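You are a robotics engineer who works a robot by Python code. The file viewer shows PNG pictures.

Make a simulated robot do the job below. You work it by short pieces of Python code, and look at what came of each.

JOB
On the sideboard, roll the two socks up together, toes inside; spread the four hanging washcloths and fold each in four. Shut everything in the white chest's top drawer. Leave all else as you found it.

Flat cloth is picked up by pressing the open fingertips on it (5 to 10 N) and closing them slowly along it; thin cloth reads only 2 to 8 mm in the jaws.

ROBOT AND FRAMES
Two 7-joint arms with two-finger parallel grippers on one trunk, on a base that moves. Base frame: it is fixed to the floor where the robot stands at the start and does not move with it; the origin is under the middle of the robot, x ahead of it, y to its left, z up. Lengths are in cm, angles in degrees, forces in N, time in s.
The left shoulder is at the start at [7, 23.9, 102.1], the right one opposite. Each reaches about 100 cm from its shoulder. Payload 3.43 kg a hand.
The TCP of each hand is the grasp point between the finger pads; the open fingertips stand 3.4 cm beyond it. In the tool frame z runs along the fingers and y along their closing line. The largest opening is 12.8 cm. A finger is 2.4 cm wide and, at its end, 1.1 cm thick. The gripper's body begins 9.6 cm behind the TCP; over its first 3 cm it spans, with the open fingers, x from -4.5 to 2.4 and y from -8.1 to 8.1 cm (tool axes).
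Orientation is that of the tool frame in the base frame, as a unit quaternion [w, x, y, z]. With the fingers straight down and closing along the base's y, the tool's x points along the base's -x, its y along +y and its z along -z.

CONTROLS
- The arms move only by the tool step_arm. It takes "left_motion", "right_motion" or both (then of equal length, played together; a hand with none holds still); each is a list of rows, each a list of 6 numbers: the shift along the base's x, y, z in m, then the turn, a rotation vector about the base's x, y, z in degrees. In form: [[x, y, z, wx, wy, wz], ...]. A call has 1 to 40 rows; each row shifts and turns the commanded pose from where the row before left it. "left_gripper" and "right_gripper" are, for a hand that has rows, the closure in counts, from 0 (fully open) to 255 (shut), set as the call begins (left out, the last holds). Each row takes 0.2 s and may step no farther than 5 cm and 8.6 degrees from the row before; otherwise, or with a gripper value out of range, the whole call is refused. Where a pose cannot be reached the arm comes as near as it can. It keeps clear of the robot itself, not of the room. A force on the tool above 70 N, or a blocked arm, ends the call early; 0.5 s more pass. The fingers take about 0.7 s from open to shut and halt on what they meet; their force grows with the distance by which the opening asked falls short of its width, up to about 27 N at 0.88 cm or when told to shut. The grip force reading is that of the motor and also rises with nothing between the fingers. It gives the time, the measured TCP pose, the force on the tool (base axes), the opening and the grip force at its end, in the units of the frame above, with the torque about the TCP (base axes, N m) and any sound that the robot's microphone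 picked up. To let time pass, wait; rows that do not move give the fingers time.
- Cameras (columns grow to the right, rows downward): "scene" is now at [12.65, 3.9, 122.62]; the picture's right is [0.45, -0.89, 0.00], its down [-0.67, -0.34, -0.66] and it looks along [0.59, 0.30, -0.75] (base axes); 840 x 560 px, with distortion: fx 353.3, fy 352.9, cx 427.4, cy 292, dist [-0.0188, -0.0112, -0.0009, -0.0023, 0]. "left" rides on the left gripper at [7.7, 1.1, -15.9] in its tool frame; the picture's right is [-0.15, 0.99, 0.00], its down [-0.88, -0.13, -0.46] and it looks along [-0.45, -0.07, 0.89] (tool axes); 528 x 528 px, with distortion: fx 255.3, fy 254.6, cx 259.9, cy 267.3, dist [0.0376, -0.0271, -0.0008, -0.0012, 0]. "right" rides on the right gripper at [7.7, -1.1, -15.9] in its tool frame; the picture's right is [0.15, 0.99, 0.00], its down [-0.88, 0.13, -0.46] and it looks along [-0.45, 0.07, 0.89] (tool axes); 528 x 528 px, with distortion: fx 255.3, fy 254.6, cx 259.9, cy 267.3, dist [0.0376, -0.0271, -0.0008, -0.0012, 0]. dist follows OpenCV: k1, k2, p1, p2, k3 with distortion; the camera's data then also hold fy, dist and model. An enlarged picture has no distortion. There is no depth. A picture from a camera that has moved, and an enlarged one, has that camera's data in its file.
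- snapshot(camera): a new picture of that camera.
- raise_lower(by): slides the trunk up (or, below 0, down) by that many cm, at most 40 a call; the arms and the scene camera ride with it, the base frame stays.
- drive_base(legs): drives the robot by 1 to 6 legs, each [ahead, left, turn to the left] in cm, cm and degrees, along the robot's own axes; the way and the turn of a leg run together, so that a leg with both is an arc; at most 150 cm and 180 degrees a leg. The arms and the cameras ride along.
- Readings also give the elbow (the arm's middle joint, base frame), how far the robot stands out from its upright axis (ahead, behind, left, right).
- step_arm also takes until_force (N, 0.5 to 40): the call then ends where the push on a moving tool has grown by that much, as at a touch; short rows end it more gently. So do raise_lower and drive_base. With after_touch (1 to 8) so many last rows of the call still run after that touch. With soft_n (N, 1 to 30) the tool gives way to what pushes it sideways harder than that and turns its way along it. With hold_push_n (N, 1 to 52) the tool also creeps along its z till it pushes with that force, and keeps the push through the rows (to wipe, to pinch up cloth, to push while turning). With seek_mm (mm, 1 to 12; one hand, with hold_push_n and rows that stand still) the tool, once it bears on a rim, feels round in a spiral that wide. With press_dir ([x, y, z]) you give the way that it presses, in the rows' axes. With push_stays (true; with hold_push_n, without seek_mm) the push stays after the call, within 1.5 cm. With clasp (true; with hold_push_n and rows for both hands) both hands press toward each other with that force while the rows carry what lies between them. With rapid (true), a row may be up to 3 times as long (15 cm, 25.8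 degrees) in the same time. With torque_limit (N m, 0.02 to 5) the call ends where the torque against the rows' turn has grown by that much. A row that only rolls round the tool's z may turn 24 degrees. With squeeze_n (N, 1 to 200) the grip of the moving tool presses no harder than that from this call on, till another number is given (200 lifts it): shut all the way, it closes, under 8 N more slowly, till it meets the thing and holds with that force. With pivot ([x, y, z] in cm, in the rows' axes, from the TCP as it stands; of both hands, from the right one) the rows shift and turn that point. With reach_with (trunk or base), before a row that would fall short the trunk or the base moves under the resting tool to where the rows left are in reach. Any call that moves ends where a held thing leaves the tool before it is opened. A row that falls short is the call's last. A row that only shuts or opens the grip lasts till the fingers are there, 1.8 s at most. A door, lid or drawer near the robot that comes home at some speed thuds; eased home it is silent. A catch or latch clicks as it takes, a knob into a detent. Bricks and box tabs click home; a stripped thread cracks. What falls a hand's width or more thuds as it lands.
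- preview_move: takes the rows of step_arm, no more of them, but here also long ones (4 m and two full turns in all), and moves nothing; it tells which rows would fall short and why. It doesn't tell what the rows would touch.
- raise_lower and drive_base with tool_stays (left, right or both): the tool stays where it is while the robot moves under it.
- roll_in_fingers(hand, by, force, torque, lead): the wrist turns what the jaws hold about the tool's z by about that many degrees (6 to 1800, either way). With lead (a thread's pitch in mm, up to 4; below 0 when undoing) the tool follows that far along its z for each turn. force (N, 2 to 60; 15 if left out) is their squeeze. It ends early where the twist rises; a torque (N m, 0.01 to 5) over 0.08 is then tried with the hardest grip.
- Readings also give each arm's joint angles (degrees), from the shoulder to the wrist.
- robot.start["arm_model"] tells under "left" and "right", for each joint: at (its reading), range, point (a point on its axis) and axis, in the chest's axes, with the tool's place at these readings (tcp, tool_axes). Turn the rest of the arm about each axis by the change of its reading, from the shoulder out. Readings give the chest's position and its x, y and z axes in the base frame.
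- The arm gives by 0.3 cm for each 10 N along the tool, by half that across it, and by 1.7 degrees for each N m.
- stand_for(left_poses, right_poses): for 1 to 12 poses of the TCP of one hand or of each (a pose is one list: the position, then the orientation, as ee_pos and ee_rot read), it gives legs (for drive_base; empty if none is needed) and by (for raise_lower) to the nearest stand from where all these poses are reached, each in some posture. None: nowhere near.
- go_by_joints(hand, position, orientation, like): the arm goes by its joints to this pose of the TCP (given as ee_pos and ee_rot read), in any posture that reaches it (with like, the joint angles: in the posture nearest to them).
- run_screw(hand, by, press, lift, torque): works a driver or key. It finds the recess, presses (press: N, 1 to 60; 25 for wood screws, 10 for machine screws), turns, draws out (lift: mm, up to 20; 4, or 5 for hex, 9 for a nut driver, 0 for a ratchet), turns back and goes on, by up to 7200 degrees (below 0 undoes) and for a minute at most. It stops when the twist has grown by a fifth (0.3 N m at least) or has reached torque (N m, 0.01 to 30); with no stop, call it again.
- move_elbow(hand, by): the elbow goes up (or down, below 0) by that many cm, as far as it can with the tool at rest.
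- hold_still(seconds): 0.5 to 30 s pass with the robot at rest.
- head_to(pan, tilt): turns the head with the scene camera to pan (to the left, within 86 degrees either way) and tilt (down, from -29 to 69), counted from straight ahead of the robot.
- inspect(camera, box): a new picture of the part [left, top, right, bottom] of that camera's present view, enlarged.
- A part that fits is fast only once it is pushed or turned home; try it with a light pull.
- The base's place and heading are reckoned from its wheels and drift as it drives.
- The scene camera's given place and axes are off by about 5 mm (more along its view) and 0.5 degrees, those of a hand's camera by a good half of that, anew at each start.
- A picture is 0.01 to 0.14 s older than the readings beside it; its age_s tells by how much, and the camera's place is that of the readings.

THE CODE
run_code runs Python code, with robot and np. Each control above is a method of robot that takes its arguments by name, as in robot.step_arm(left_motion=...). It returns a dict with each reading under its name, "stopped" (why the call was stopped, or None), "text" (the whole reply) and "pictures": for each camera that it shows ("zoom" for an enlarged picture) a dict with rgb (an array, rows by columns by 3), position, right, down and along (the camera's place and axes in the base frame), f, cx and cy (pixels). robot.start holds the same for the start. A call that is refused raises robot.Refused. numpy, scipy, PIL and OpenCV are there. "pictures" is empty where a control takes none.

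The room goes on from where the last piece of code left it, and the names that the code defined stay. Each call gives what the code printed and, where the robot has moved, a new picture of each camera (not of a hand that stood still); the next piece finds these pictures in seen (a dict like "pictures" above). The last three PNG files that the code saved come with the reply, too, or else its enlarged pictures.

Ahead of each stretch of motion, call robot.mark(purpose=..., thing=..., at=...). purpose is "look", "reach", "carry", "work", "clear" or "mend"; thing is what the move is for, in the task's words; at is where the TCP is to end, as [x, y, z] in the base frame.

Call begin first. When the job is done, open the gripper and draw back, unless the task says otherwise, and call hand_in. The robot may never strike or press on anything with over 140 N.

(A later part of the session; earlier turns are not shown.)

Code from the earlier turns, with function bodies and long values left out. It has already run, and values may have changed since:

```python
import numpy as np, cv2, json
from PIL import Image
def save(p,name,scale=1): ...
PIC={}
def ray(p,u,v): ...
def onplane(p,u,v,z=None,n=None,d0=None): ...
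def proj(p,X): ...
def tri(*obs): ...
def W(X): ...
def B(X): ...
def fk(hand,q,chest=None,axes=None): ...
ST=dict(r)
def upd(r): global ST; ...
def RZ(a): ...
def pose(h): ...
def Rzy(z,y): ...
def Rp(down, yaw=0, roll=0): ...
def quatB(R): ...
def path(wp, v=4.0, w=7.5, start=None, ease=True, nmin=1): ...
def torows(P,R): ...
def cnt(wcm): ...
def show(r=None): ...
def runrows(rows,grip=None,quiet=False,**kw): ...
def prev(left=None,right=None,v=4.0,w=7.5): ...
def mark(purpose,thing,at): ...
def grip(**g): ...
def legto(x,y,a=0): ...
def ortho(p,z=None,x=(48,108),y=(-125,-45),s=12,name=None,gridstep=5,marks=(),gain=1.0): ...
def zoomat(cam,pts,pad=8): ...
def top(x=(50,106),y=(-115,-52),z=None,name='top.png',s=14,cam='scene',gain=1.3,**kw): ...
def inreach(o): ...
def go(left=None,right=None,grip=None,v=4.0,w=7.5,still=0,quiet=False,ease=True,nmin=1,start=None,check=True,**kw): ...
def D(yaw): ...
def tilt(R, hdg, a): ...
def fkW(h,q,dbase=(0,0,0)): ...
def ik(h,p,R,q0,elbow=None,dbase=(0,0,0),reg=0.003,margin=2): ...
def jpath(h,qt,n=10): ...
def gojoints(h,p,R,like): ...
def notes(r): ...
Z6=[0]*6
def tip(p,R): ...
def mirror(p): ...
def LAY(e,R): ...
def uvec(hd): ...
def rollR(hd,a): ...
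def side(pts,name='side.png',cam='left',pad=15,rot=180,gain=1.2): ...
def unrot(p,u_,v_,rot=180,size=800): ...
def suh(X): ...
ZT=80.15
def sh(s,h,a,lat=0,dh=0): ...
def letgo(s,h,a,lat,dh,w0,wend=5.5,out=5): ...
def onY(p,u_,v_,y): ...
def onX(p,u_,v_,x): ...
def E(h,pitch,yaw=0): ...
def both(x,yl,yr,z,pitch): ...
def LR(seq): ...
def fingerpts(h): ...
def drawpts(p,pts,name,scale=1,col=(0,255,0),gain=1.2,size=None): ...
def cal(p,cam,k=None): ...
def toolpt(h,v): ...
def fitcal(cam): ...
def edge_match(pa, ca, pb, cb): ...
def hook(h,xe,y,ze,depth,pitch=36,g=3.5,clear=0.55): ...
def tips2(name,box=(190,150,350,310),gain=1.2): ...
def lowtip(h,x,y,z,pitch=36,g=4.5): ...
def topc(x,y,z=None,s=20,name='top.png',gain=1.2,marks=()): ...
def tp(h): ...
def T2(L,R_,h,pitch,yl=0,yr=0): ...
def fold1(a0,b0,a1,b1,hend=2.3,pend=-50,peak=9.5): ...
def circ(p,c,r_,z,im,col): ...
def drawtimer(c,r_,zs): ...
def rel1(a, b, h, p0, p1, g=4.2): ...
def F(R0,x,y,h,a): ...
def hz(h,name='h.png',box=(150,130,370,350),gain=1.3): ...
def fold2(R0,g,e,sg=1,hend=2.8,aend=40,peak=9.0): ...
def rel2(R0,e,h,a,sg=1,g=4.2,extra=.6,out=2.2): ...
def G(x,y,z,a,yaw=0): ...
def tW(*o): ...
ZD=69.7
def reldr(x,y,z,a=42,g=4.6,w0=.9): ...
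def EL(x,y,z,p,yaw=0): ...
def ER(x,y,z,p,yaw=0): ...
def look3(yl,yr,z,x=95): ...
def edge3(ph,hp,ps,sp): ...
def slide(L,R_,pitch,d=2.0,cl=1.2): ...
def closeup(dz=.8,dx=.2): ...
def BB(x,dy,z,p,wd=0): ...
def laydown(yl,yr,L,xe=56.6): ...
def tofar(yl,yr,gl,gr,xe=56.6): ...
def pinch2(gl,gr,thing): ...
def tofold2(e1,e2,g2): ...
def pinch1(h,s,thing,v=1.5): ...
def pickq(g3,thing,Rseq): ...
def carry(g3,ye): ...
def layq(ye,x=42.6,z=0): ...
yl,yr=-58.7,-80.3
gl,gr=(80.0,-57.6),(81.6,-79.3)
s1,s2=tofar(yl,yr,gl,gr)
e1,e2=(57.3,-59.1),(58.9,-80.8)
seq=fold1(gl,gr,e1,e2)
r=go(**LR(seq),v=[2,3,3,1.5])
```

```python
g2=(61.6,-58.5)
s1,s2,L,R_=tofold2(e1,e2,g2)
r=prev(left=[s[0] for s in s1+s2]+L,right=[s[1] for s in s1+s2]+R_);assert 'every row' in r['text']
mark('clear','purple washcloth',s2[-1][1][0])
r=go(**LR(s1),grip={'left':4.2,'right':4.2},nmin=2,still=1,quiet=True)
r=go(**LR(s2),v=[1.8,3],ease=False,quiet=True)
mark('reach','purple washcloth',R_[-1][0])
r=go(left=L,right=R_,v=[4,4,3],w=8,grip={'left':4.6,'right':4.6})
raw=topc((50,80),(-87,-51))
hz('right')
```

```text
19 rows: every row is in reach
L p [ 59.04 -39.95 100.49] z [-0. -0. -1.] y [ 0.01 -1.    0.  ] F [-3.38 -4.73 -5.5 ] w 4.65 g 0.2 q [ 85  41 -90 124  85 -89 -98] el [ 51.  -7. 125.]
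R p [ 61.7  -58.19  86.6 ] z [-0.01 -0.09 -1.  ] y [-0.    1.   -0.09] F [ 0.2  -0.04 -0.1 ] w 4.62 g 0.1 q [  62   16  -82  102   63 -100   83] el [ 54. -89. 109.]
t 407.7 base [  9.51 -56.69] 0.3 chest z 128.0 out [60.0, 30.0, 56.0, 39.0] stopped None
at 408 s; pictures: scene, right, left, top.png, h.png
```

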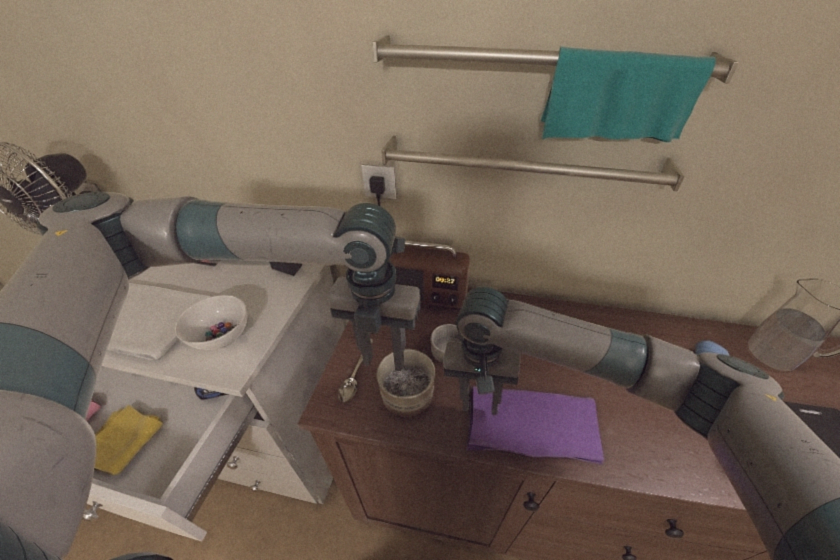

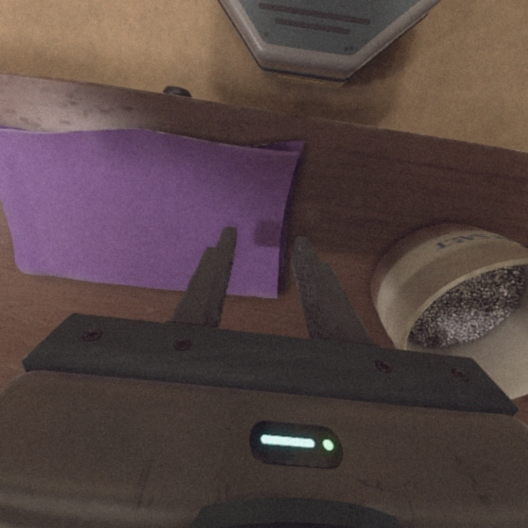

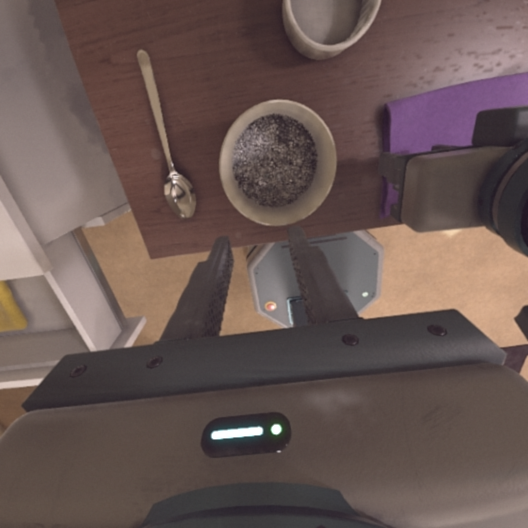

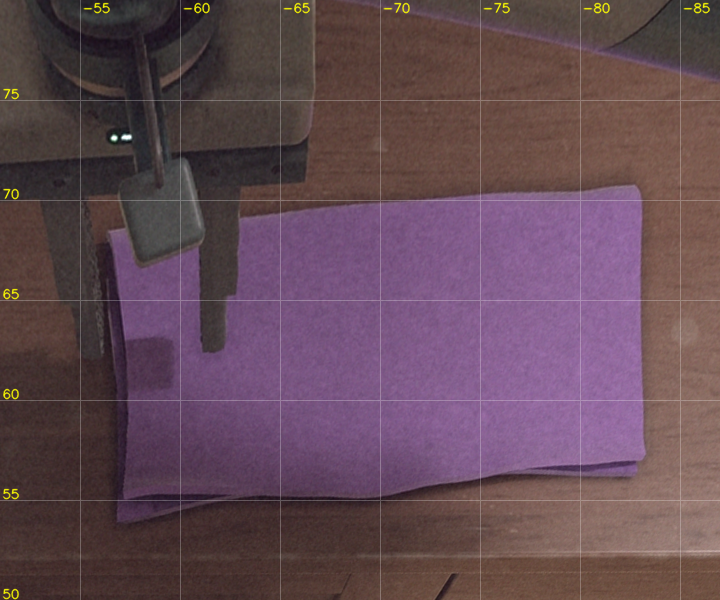

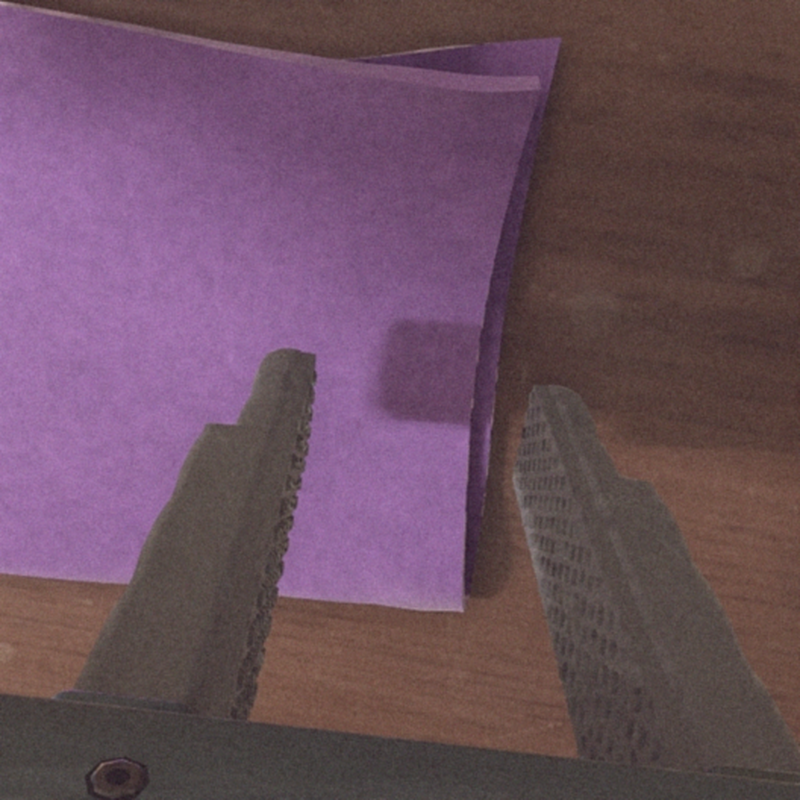

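```python
g2=(61.3,-58.35)
r=pinch1('right',[F(D(0),*g2,0.5,-5)],'purple washcloth')
raw=topc((50,80),(-87,-51))
hz('right',box=(200,170,330,300))
```

```text
L p [ 58.96 -40.03 100.52] z [-0. -0. -1.] y [ 0.01 -1.    0.  ] F [-3.44 -5.03 -5.7 ] w 4.65 g 0.1 q [ 85  41 -90 124  85 -89 -97] el [ 51.  -7. 125.]
R p [ 61.29 -58.03  83.92] z [-0.   -0.09 -1.  ] y [ 0.    1.   -0.09] F [-0.04 -1.22  4.6 ] w 0.98 g 16.6 q [ 60  16 -83 100  60 -98  82] el [ 54. -89. 107.]
t 412.4 base [  9.51 -56.69] 0.3 chest z 128.0 out [59.0, 30.0, 56.0, 39.0] stopped None
at 412 s; pictures: scene, right, top.png, h.png
```

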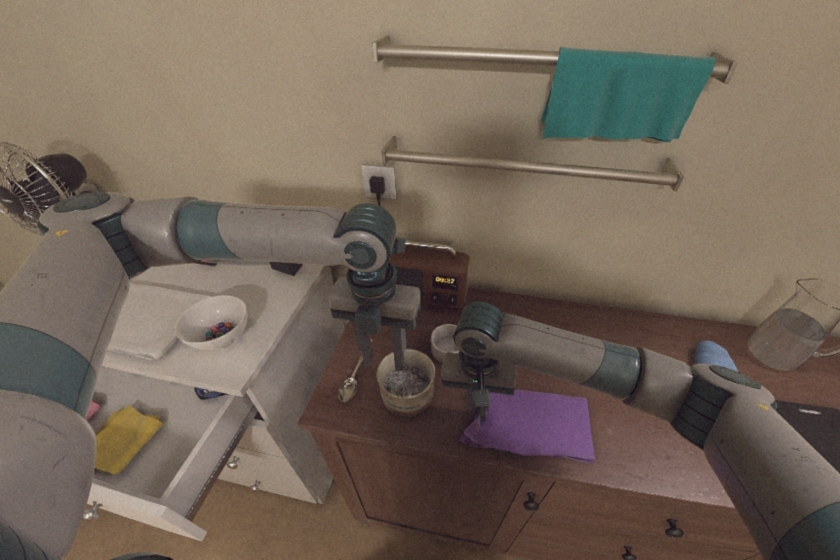

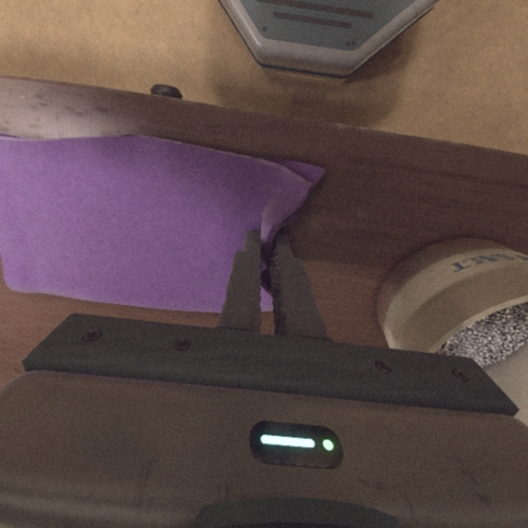

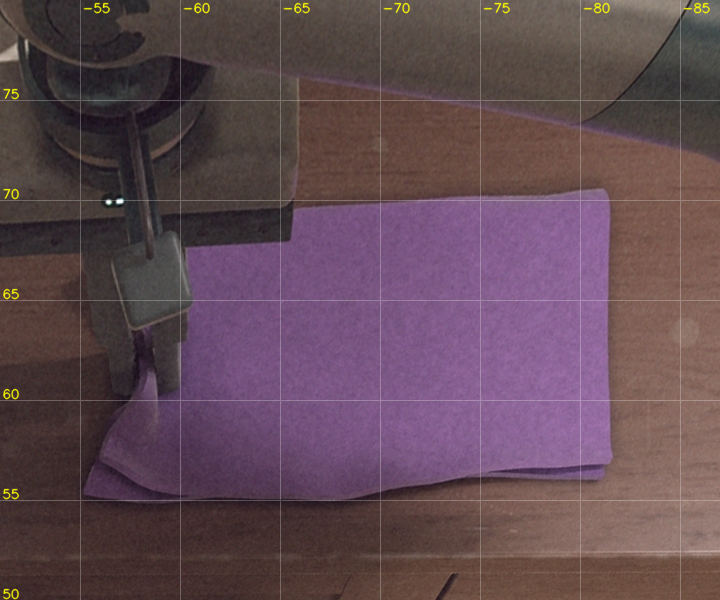

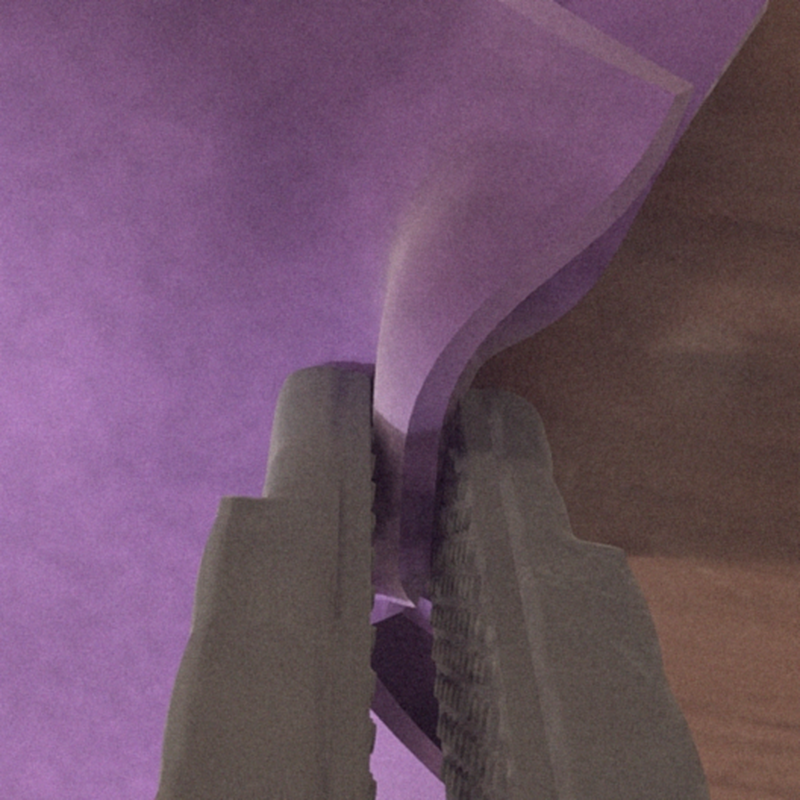

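```python
e3=(62.9,-78.3)
seq=fold2(D(0),g2,e3,hend=2.9,aend=46)
mark('work','fold purple washcloth',seq[-1][0])
r=go(right=seq,v=[2.2,2.5,2.5,2.5,1.5])
raw=topc((52,76),(-88,-62),z=ZT+1.0,s=32)
hz('right',box=(170,110,390,330))
```

```text
L p [ 58.97 -40.15 100.52] z [-0. -0. -1.] y [ 0.01 -1.    0.  ] F [-3.42 -4.42 -5.8 ] w 4.65 g 0.0 q [ 85  41 -90 123  85 -89 -98] el [ 51.  -7. 125.]
R p [ 62.84 -80.75  85.18] z [ 0.01  0.72 -0.7 ] y [0.   0.7  0.72] F [ 0.82  0.04 -1.1 ] w 0.63 g 23.7 q [ 36  56 -55  99 104 -58  21] el [  34. -115.  108.]
t 416.3 base [  9.51 -56.69] 0.3 chest z 127.99 out [60.0, 30.0, 56.0, 67.0] stopped None
at 416 s; pictures: scene, right, top.png, h.png
```

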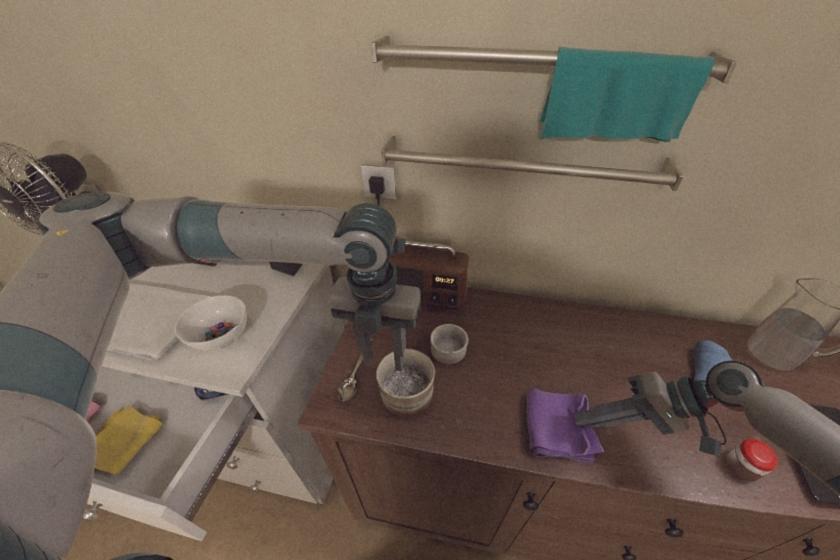

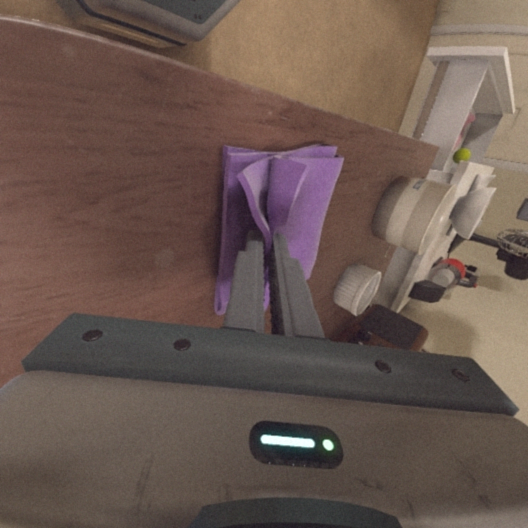

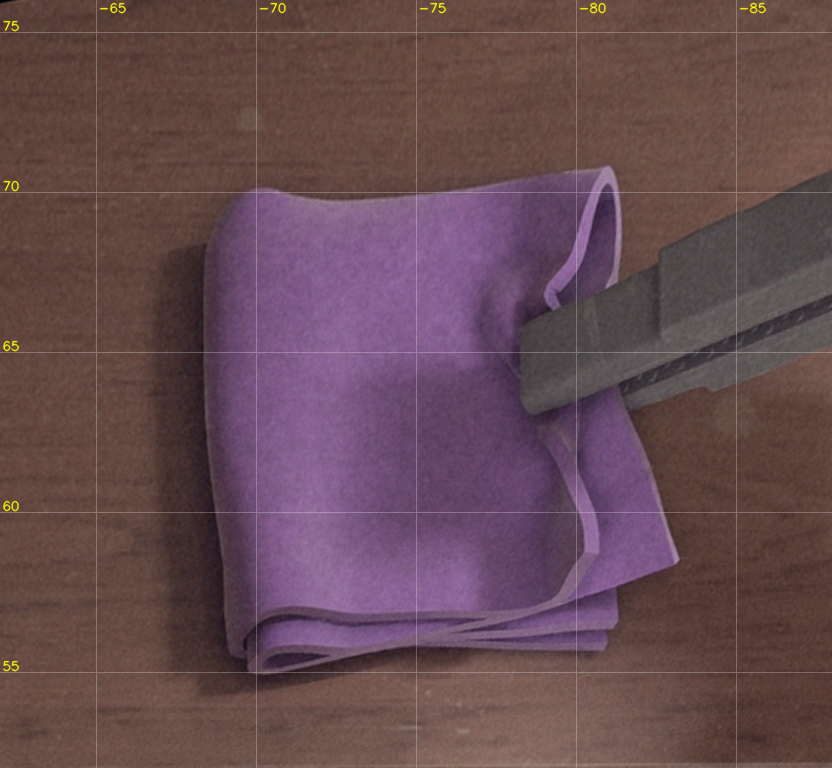

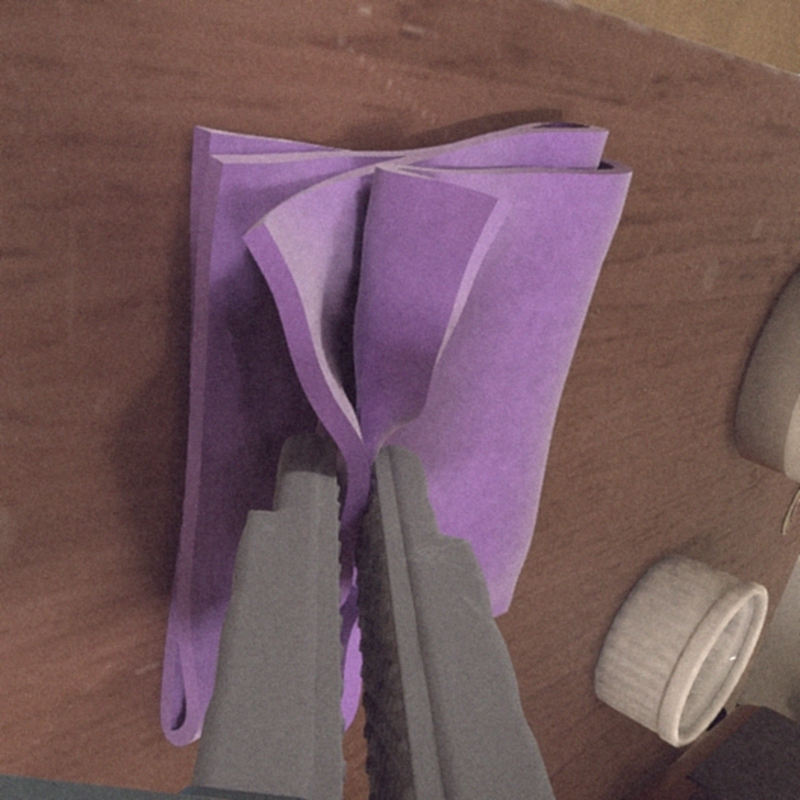

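```python
s1,s2=rel2(D(0),e3,2.9,46,g=4.8,extra=.1,out=3.0)
s2[0]=F(D(0),e3[0],e3[1]-1.4,2.9+1.5+2.0,38)
mark('clear','purple washcloth',s2[-1][0])
r=go(right=s1,grip={'right':4.8},nmin=2,still=1,quiet=True)
r=go(right=s2,v=[1.6,3])
raw=topc((52,76),(-88,-62),z=ZT+1.0,s=32)
hz('right',box=(170,110,390,330))
```

```text
L p [ 58.98 -40.14 100.51] z [-0. -0. -1.] y [ 0.01 -1.    0.  ] F [-3.44 -4.52 -5.5 ] w 4.65 g 0.1 q [ 85  41 -90 123  85 -89 -98] el [ 51.  -7. 125.]
R p [ 62.84 -83.05  94.61] z [ 0.    0.47 -0.88] y [0.   0.88 0.47] F [ 0.12  0.08 -0.7 ] w 4.83 g 0.0 q [ 51  60 -58 112  91 -74  44] el [  37. -116.  114.]
t 418.7 base [  9.51 -56.69] 0.3 chest z 127.99 out [60.0, 30.0, 56.0, 68.0] stopped None
at 419 s; pictures: scene, right, top.png, h.png
```

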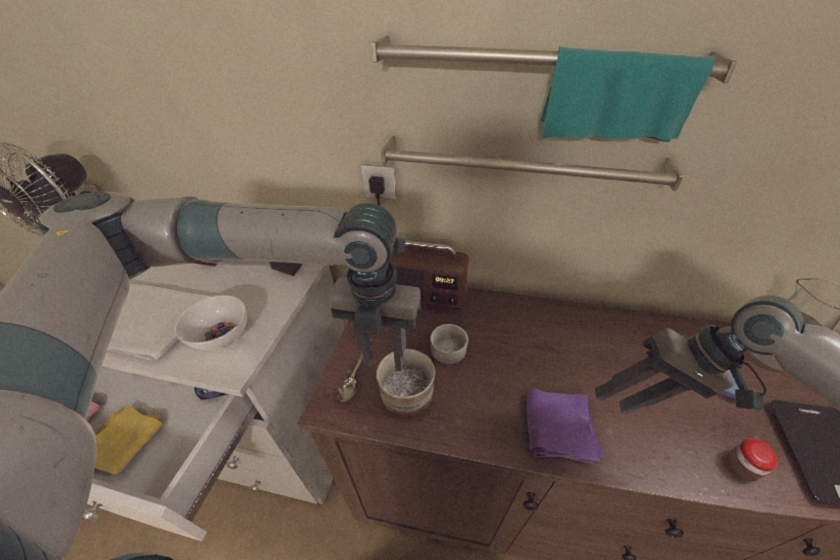

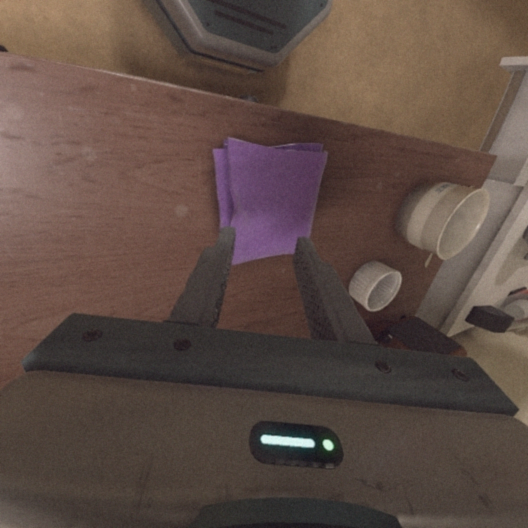

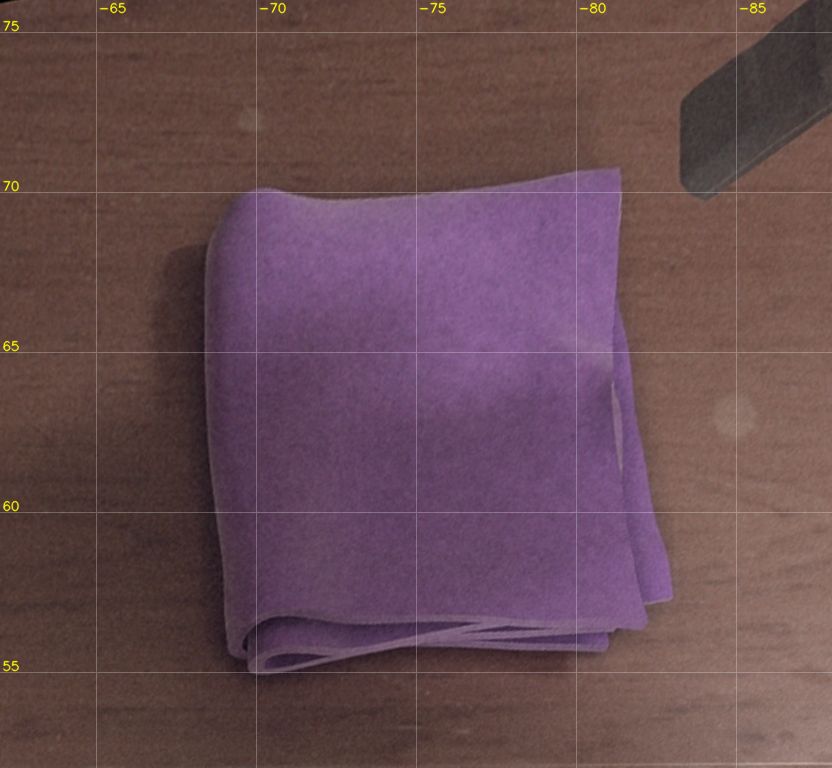

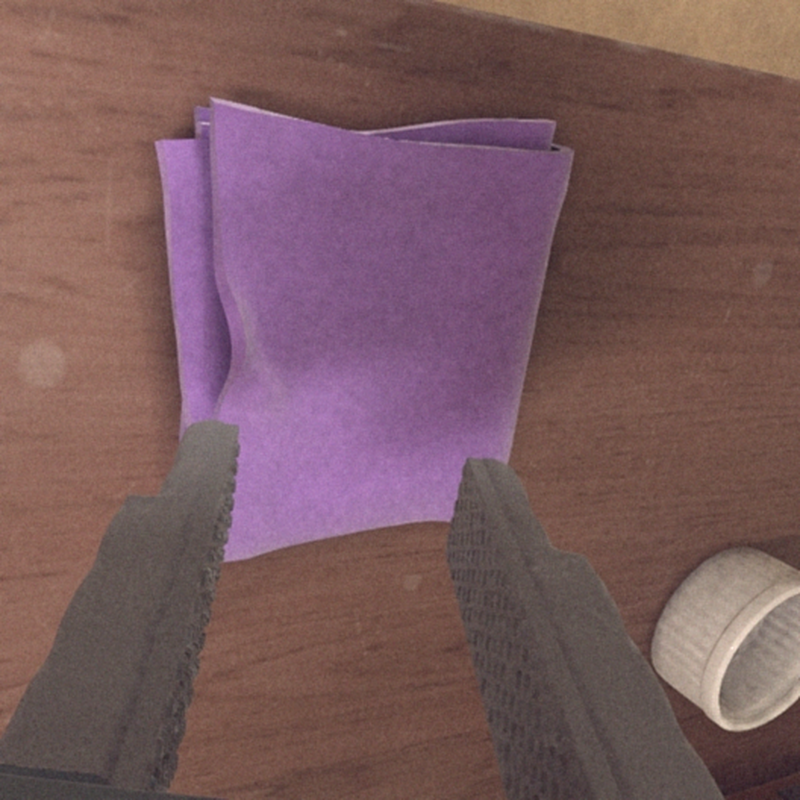

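```python
g3=(62.7,-69.95)
Lp=[tip([60.5,-50,ZT+16],D(-120)),tip([62,-62,ZT+11],tilt(D(-55),90,-5)),F(D(0),*g3,4.2,-10),F(D(0),*g3,0.8,-10)]
cs=[F(D(0),g3[0],g3[1]-1,7,-8),G(60,g3[1]+4,ZT+16,-6),G(55,-52,ZT+21.5,-8),G(50,-30,102,-14),G(44.5,-6,99,-28),G(42.6,3.5,92,-42),G(42.6,2.5,85,-48)]
lay=[G(42.6,1,83,-50),G(42.6,2.3,81.6,-52),G(42.6,6.2,80,-50),G(42.6,9,76.4,-44),G(42.6,11,73,-37),G(42.6,11.6,71.9,-35)]
r=prev(left=Lp+cs+lay,v=4.8,w=8.3)
q=np.array(ST['left_joint angles'])
for p,R in Lp+cs+lay:
    q,e,el=ik('left',p,R,q);print(q,e,el)
```

```text
57 rows: every row is in reach
[ 82.2  26.9 -88.2 115.1  83.  -91.2 -32.4] 0.0 [ 56. -17. 123.]
[ 72.8  13.3 -84.  102.5  74.3 -90.2  32.2] 0.0 [ 57. -26. 116.]
[ 61.3   4.8 -79.   91.   62.8 -87.8  81. ] 0.0 [ 55. -33. 108.]
[ 59.1   4.7 -80.6  88.4  60.7 -84.9  79.4] 0.0 [ 54. -33. 106.]
[ 64.    2.3 -78.4  90.3  64.7 -91.4  82.7] 0.0 [ 56. -34. 110.]
[  69.8    7.3  -73.9  103.7   72.9 -100.9   90.5] 0.0 [ 57. -31. 114.]
[  70.7   26.2  -66.3  126.3   83.4 -103.8   94.7] 0.0 [ 54. -17. 116.]
[ 62.5  67.5 -56.8 137.7  94.2 -89.5  67.2] 0.0 [ 34.   5. 121.]
[ 63.5 101.4 -77.5 111.6 118.9 -72.4   2.2] 0.0 [ 12.   9. 131.]
[ 58.4  95.5 -89.9  80.9 139.6 -78.3 -32.8] 0.0 [ 16.  10. 129.]
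[ 51.1  87.4 -95.2  70.5 150.5 -77.1 -45.2] 0.0 [ 20.   9. 125.]
[ 49.   85.1 -96.4  69.4 153.7 -76.1 -47.8] 0.0 [ 21.   9. 123.]
[ 46.7  81.5 -97.   61.4 157.1 -80.6 -52.3] 0.0 [ 23.   9. 121.]
[ 45.3  77.3 -97.3  49.2 157.7 -85.8 -56.4] 0.0 [ 25.   8. 119.]
[ 43.7  74.  -98.1  42.4 156.4 -83.3 -59. ] 0.0 [ 26.   7. 117.]
[ 42.9  72.8 -99.   41.6 154.1 -76.4 -59.2] 0.0 [ 27.   7. 116.]
[ 42.5  72.1 -99.2  41.  153.6 -74.5 -59.3] 0.0 [ 27.   7. 116.]
at 419 s; pictures: scene
```

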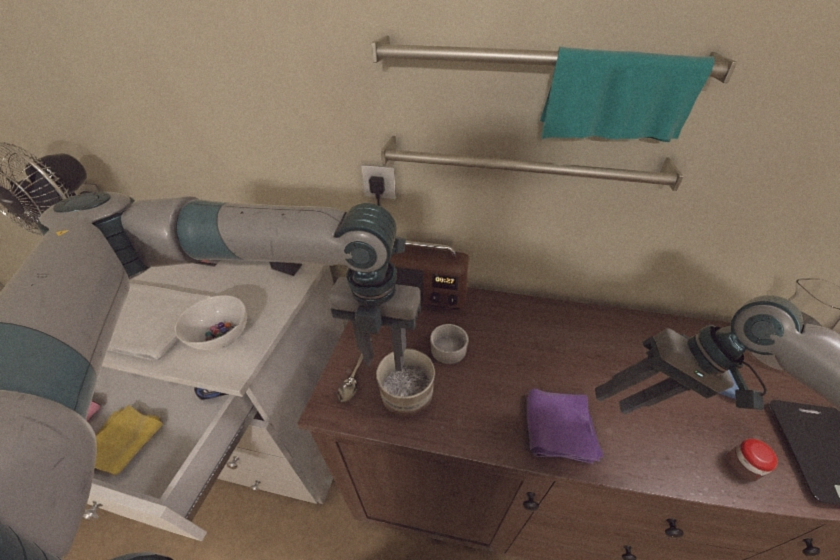

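```python
Rseq=[tip([65,-88,ZT+16],tilt(tilt(D(20),90,15),0,6)),tip([68,-91,ZT+22],tilt(D(48),0,20)),(None,None),(None,None)]
mark('reach','folded purple washcloth',Lp[-1][0])
go(left=Lp,right=Rseq,v=[4,4,3,1.5],w=8.3,grip={'left':4.6},quiet=True)
runrows({'left':[Z6]*2},hold_push_n=5,quiet=True)
r=runrows({'left':[Z6]*6},{'left':0},hold_push_n=5,squeeze_n=20)
raw=topc((52,76),(-88,-62),z=ZT+1.0,s=32)
hz('left',box=(180,150,340,310))
```

```text
L p [ 62.72 -69.42  84.45] z [ 0.   -0.18 -0.98] y [ 0.    0.98 -0.18] F [-2.26  0.45  4.8 ] w 1.5 g 16.6 q [ 62   5 -84  89  64 -82  81] el [ 55. -32. 108.]
R p [ 66.86 -91.01 105.3 ] z [ 0.34 -0.   -0.94] y [-0.7   0.67 -0.26] F [0.02 0.61 0.9 ] w 4.83 g 0.2 q [ 67  62 -62 124  68 -92   9] el [  39. -117.  121.]
t 427.2 base [  9.51 -56.69] 0.3 chest z 128.07 out [61.0, 30.0, 31.0, 69.0] stopped None
at 427 s; pictures: scene, right, left, top.png, h.png
```

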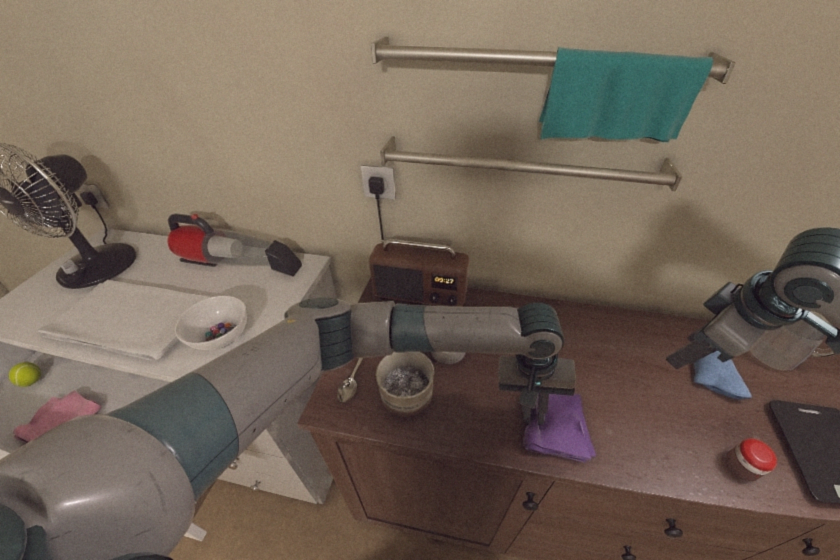

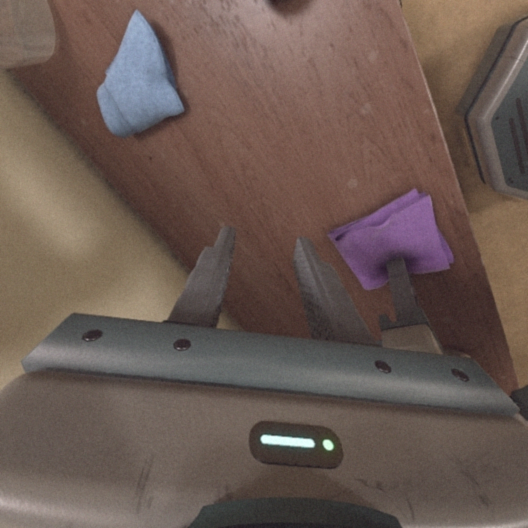

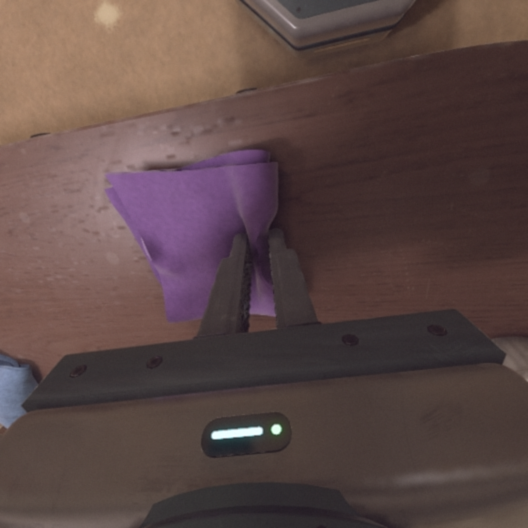

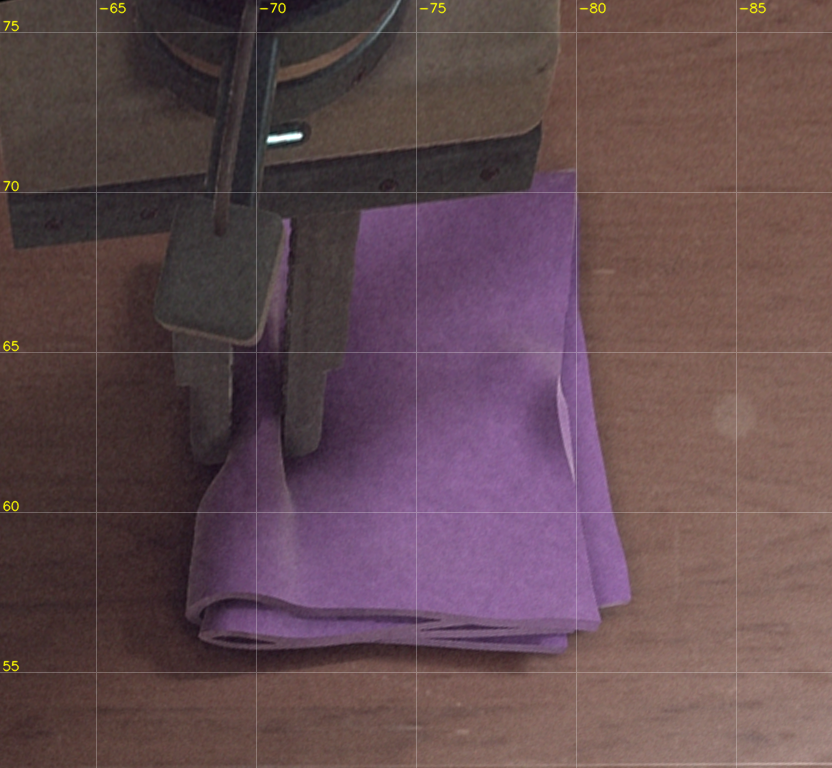

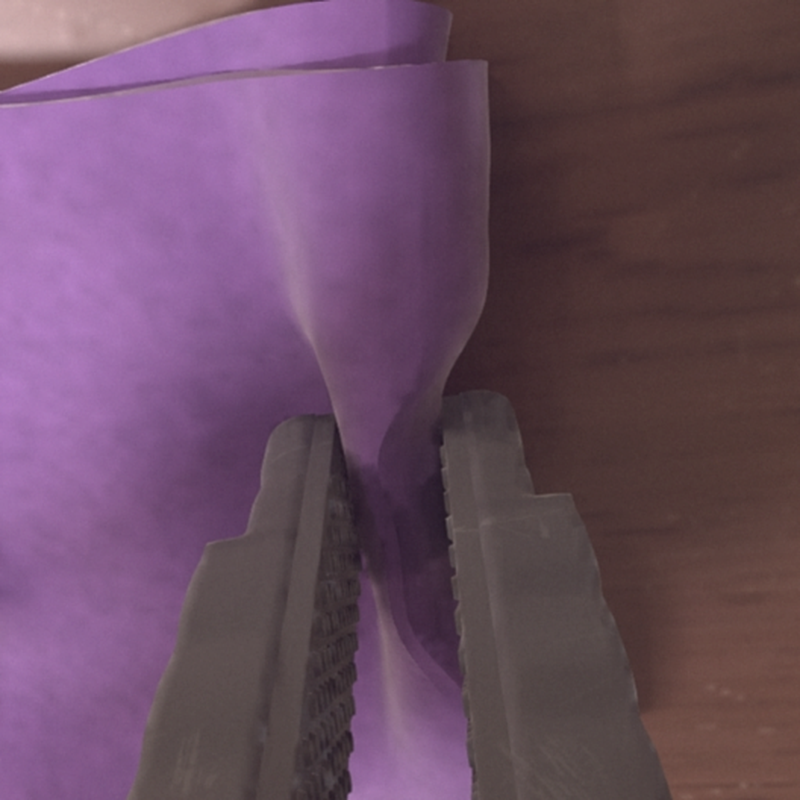

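```python
mark('carry','folded purple washcloth',lay[-1][0])
r=go(left=cs[:2],v=[2.5,3.5])
p=cal(zoomat('scene',[[52,-56,82],[52,-78,82],[66,-78,100],[66,-56,100]],3),'scene');Image.fromarray(np.clip(p['rgb']*1.4,0,255).astype(np.uint8)).save('a.png')
hz('left',box=(150,110,370,330),gain=1.3)
pr=cal(zoomat('right',[[52,-60,83],[52,-72,83],[68,-72,98],[68,-60,98]],5),'right');Image.fromarray(np.clip(pr['rgb']*1.3,0,255).astype(np.uint8)).save('b.png')
```

```text
L p [ 59.95 -65.43  99.27] z [ 0.  -0.1 -1. ] y [ 0.   1.  -0.1] F [-1.82  0.57 -1.2 ] w 1.33 g 13.5 q [ 73   8 -78 104  75 -98  92] el [ 58. -30. 116.]
R p [ 66.89 -90.95 105.33] z [ 0.34 -0.   -0.94] y [-0.7   0.67 -0.26] F [0.06 0.8  1.  ] w 4.83 g 0.1 q [ 67  62 -62 124  68 -92   9] el [  39. -117.  121.]
t 429.9 base [  9.51 -56.69] 0.3 chest z 128.16 out [61.0, 30.0, 33.0, 69.0] stopped None
at 431 s; pictures: scene, left, a.png, h.png, b.png
```

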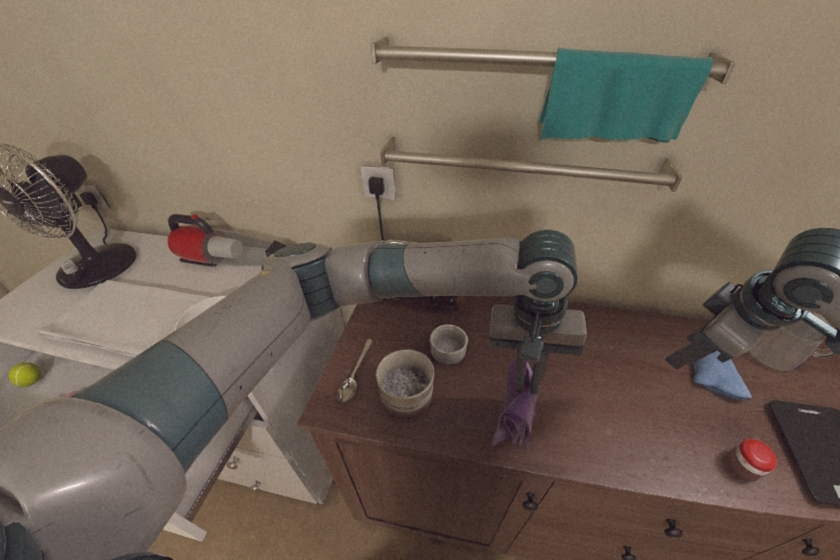

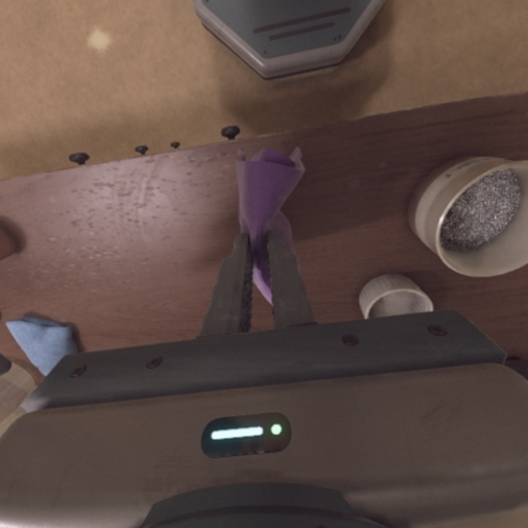

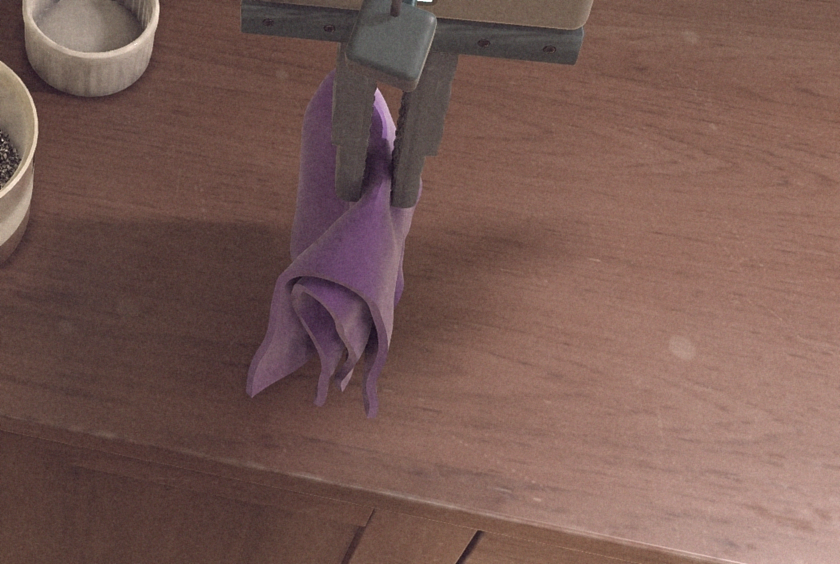

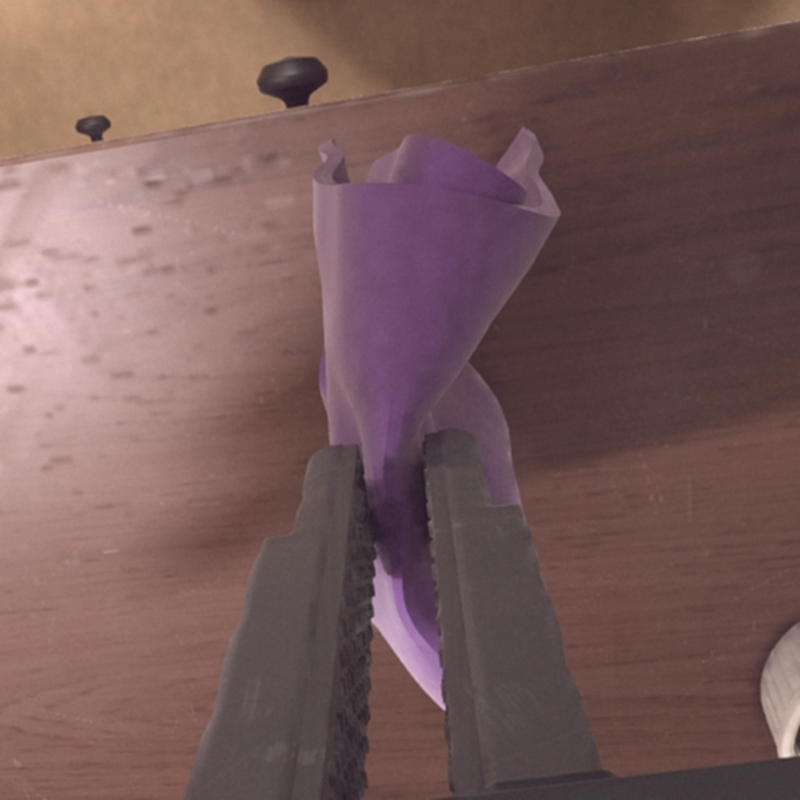

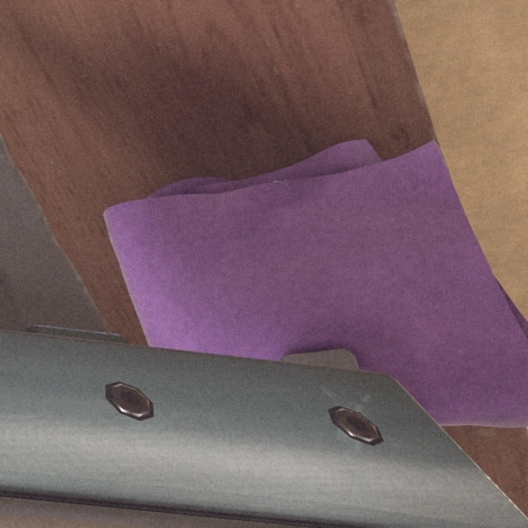

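```python
cs2=[G(55,-52,ZT+21.5,-8),G(50,-30,102,-14),G(44.5,-6,99,-28),G(42.6,3.5,93,-42),G(42.6,3.0,86,-48)]
r=go(left=cs2,v=[4.5,4.6,4.6,4,2.5],w=8.2)
p=cal(zoomat('scene',[[32,-6,68],[32,24,68],[54,24,86],[54,-6,86]],3),'scene');Image.fromarray(np.clip(p['rgb']*1.3,0,255).astype(np.uint8)).save('a.png')
hz('left',box=(150,70,430,350),gain=1.2)
```

```text
L p [42.66  5.57 88.2 ] z [-0.   -0.75 -0.67] y [ 0.    0.67 -0.75] F [-3.18 -0.08 -1.6 ] w 1.08 g 15.1 q [ 45  88 -88  71 149 -78 -44] el [ 19.  10. 125.]
R p [ 66.88 -90.75 105.41] z [ 0.34 -0.01 -0.94] y [-0.7   0.67 -0.26] F [-0.02  0.92  0.9 ] w 4.83 g 0.2 q [ 67  62 -62 123  68 -92   8] el [  39. -117.  121.]
t 437.4 base [  9.51 -56.69] 0.3 chest z 128.0 out [61.0, 30.0, 86.0, 68.0] stopped None
at 438 s; pictures: scene, left, a.png, h.png
```

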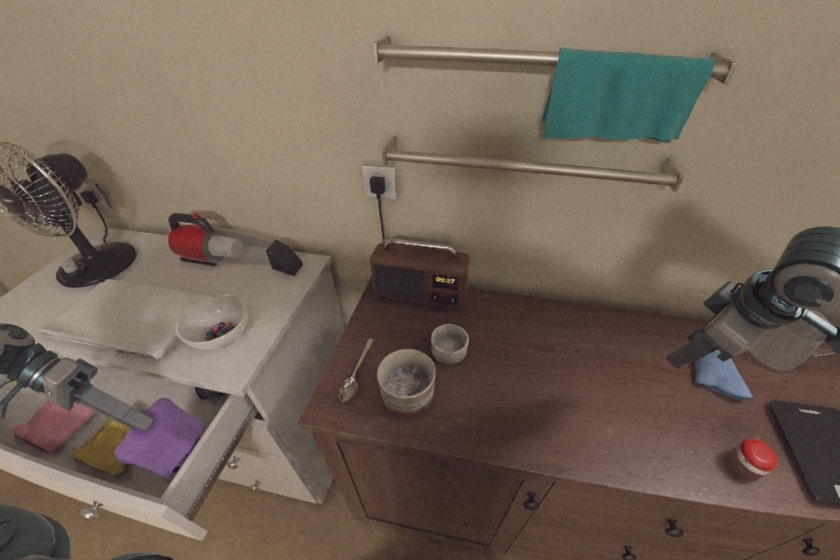

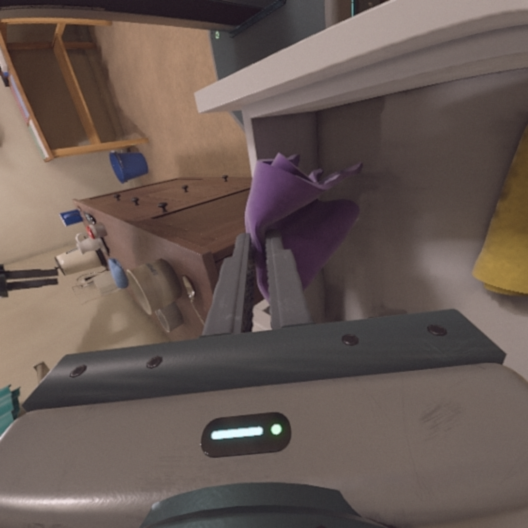

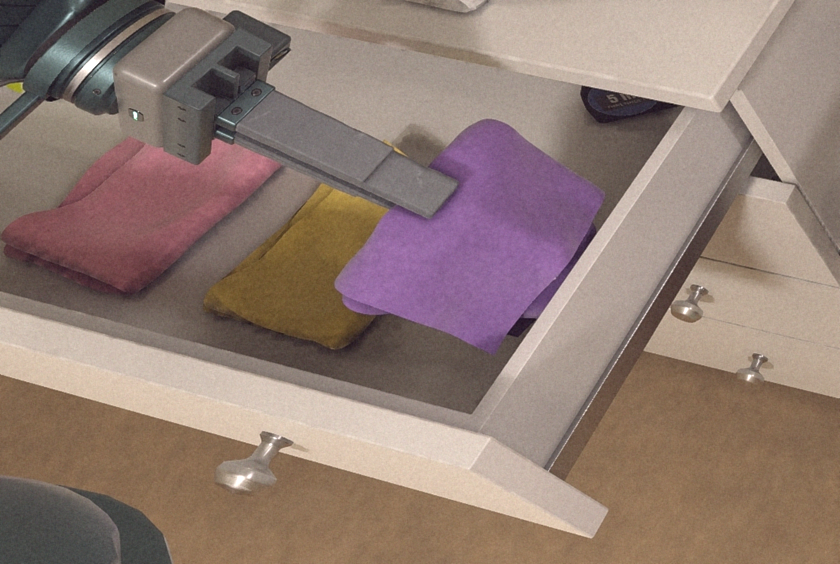

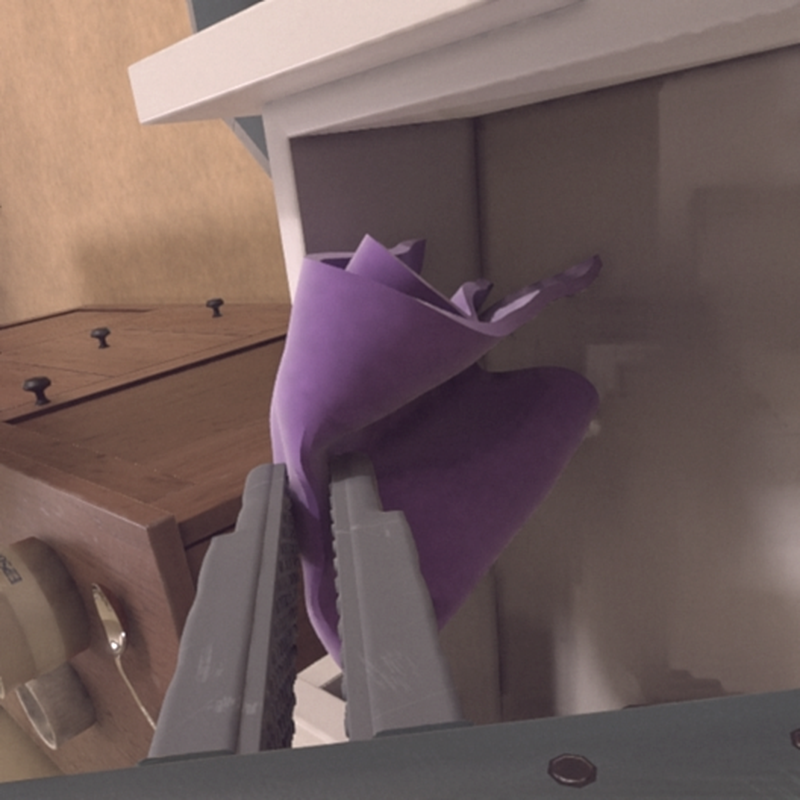

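```python
zl=PIC['zleft'];k=528/800
def K(a): return (zl,a[0]*k,a[1]*k)
w,e=tW(K((288,137)),(p,473,412));print('wall top',w,e,'floor',onY(*K((477,117)),w[1]))
print('top corner',tW(K((425,241)),(p,495,352)))
print('bottom corner',tW(K((600,258)),(p,520,335)),[onX(*K((600,258)),x) for x in (36,37,38)])
print('mid',[onX(*K((490,283)),x) for x in (36.5,37.5,38.5)])
print('wave',[onX(*K((598,400)),x) for x in (42,43,44)])
print('yellow spine',W(onplane(p,345,345,z=ZD+.8)),'tip',tp('left'))
```

```text
wall top [33.3 -3.6 79.4] [0.11, 0.11] floor [33.29 -3.6  69.02]
top corner (array([37.2, -0.3, 76.7]), [0.13, 0.13])
bottom corner (array([39.3,  3. , 71. ]), [0.57, 0.57]) [array([36.  , 13.85, 90.16]), array([37.  ,  9.88, 83.08]), array([38.  ,  5.92, 76.  ])]
mid [array([36.5 , 11.23, 88.53]), array([37.5 ,  6.87, 82.66]), array([38.5 ,  2.5 , 76.79])]
wave [array([42.  ,  6.5 , 76.95]), array([43.  ,  4.85, 74.  ]), array([44.  ,  3.21, 71.05])]
yellow spine [36.67 15.7  70.5 ] tip [42.66  3.03 85.94]
at 438 s; pictures: none, as the robot has not moved
```

```python
lay=[G(42.4,0.3,83.3,-50),G(42.4,1.2,81.5,-52),G(42.4,6.2,80.2,-52),G(42.4,9.2,76.6,-45),G(42.4,11.2,73,-38),G(42.4,11.9,71.9,-35)]
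mark('carry','folded purple washcloth',lay[-1][0])
r=go(left=lay,v=[1.8,1.6,1.8,1.8,1.8,1.2])
p=cal(zoomat('scene',[[32,-6,68],[32,24,68],[54,24,80],[54,-6,80]],3),'scene');Image.fromarray(np.clip(p['rgb']*1.3,0,255).astype(np.uint8)).save('a.png')
hz('left',box=(130,110,370,350),gain=1.4)
```

```text
L p [42.43 13.78 74.72] z [-0.   -0.58 -0.82] y [ 0.    0.82 -0.58] F [-2.73 -0.38 -1.3 ] w 1.08 g 14.0 q [ 33  73 -82  42 144 -76 -56] el [ 25.   7. 115.]
R p [ 66.89 -90.74 105.4 ] z [ 0.34 -0.01 -0.94] y [-0.7   0.67 -0.26] F [0.19 0.98 0.7 ] w 4.83 g 0.1 q [ 67  62 -62 123  68 -92   8] el [  39. -117.  121.]
t 441.2 base [  9.51 -56.69] 0.3 chest z 128.12 out [61.0, 30.0, 91.0, 68.0] stopped None
at 441 s; pictures: scene, left, a.png, h.png
```

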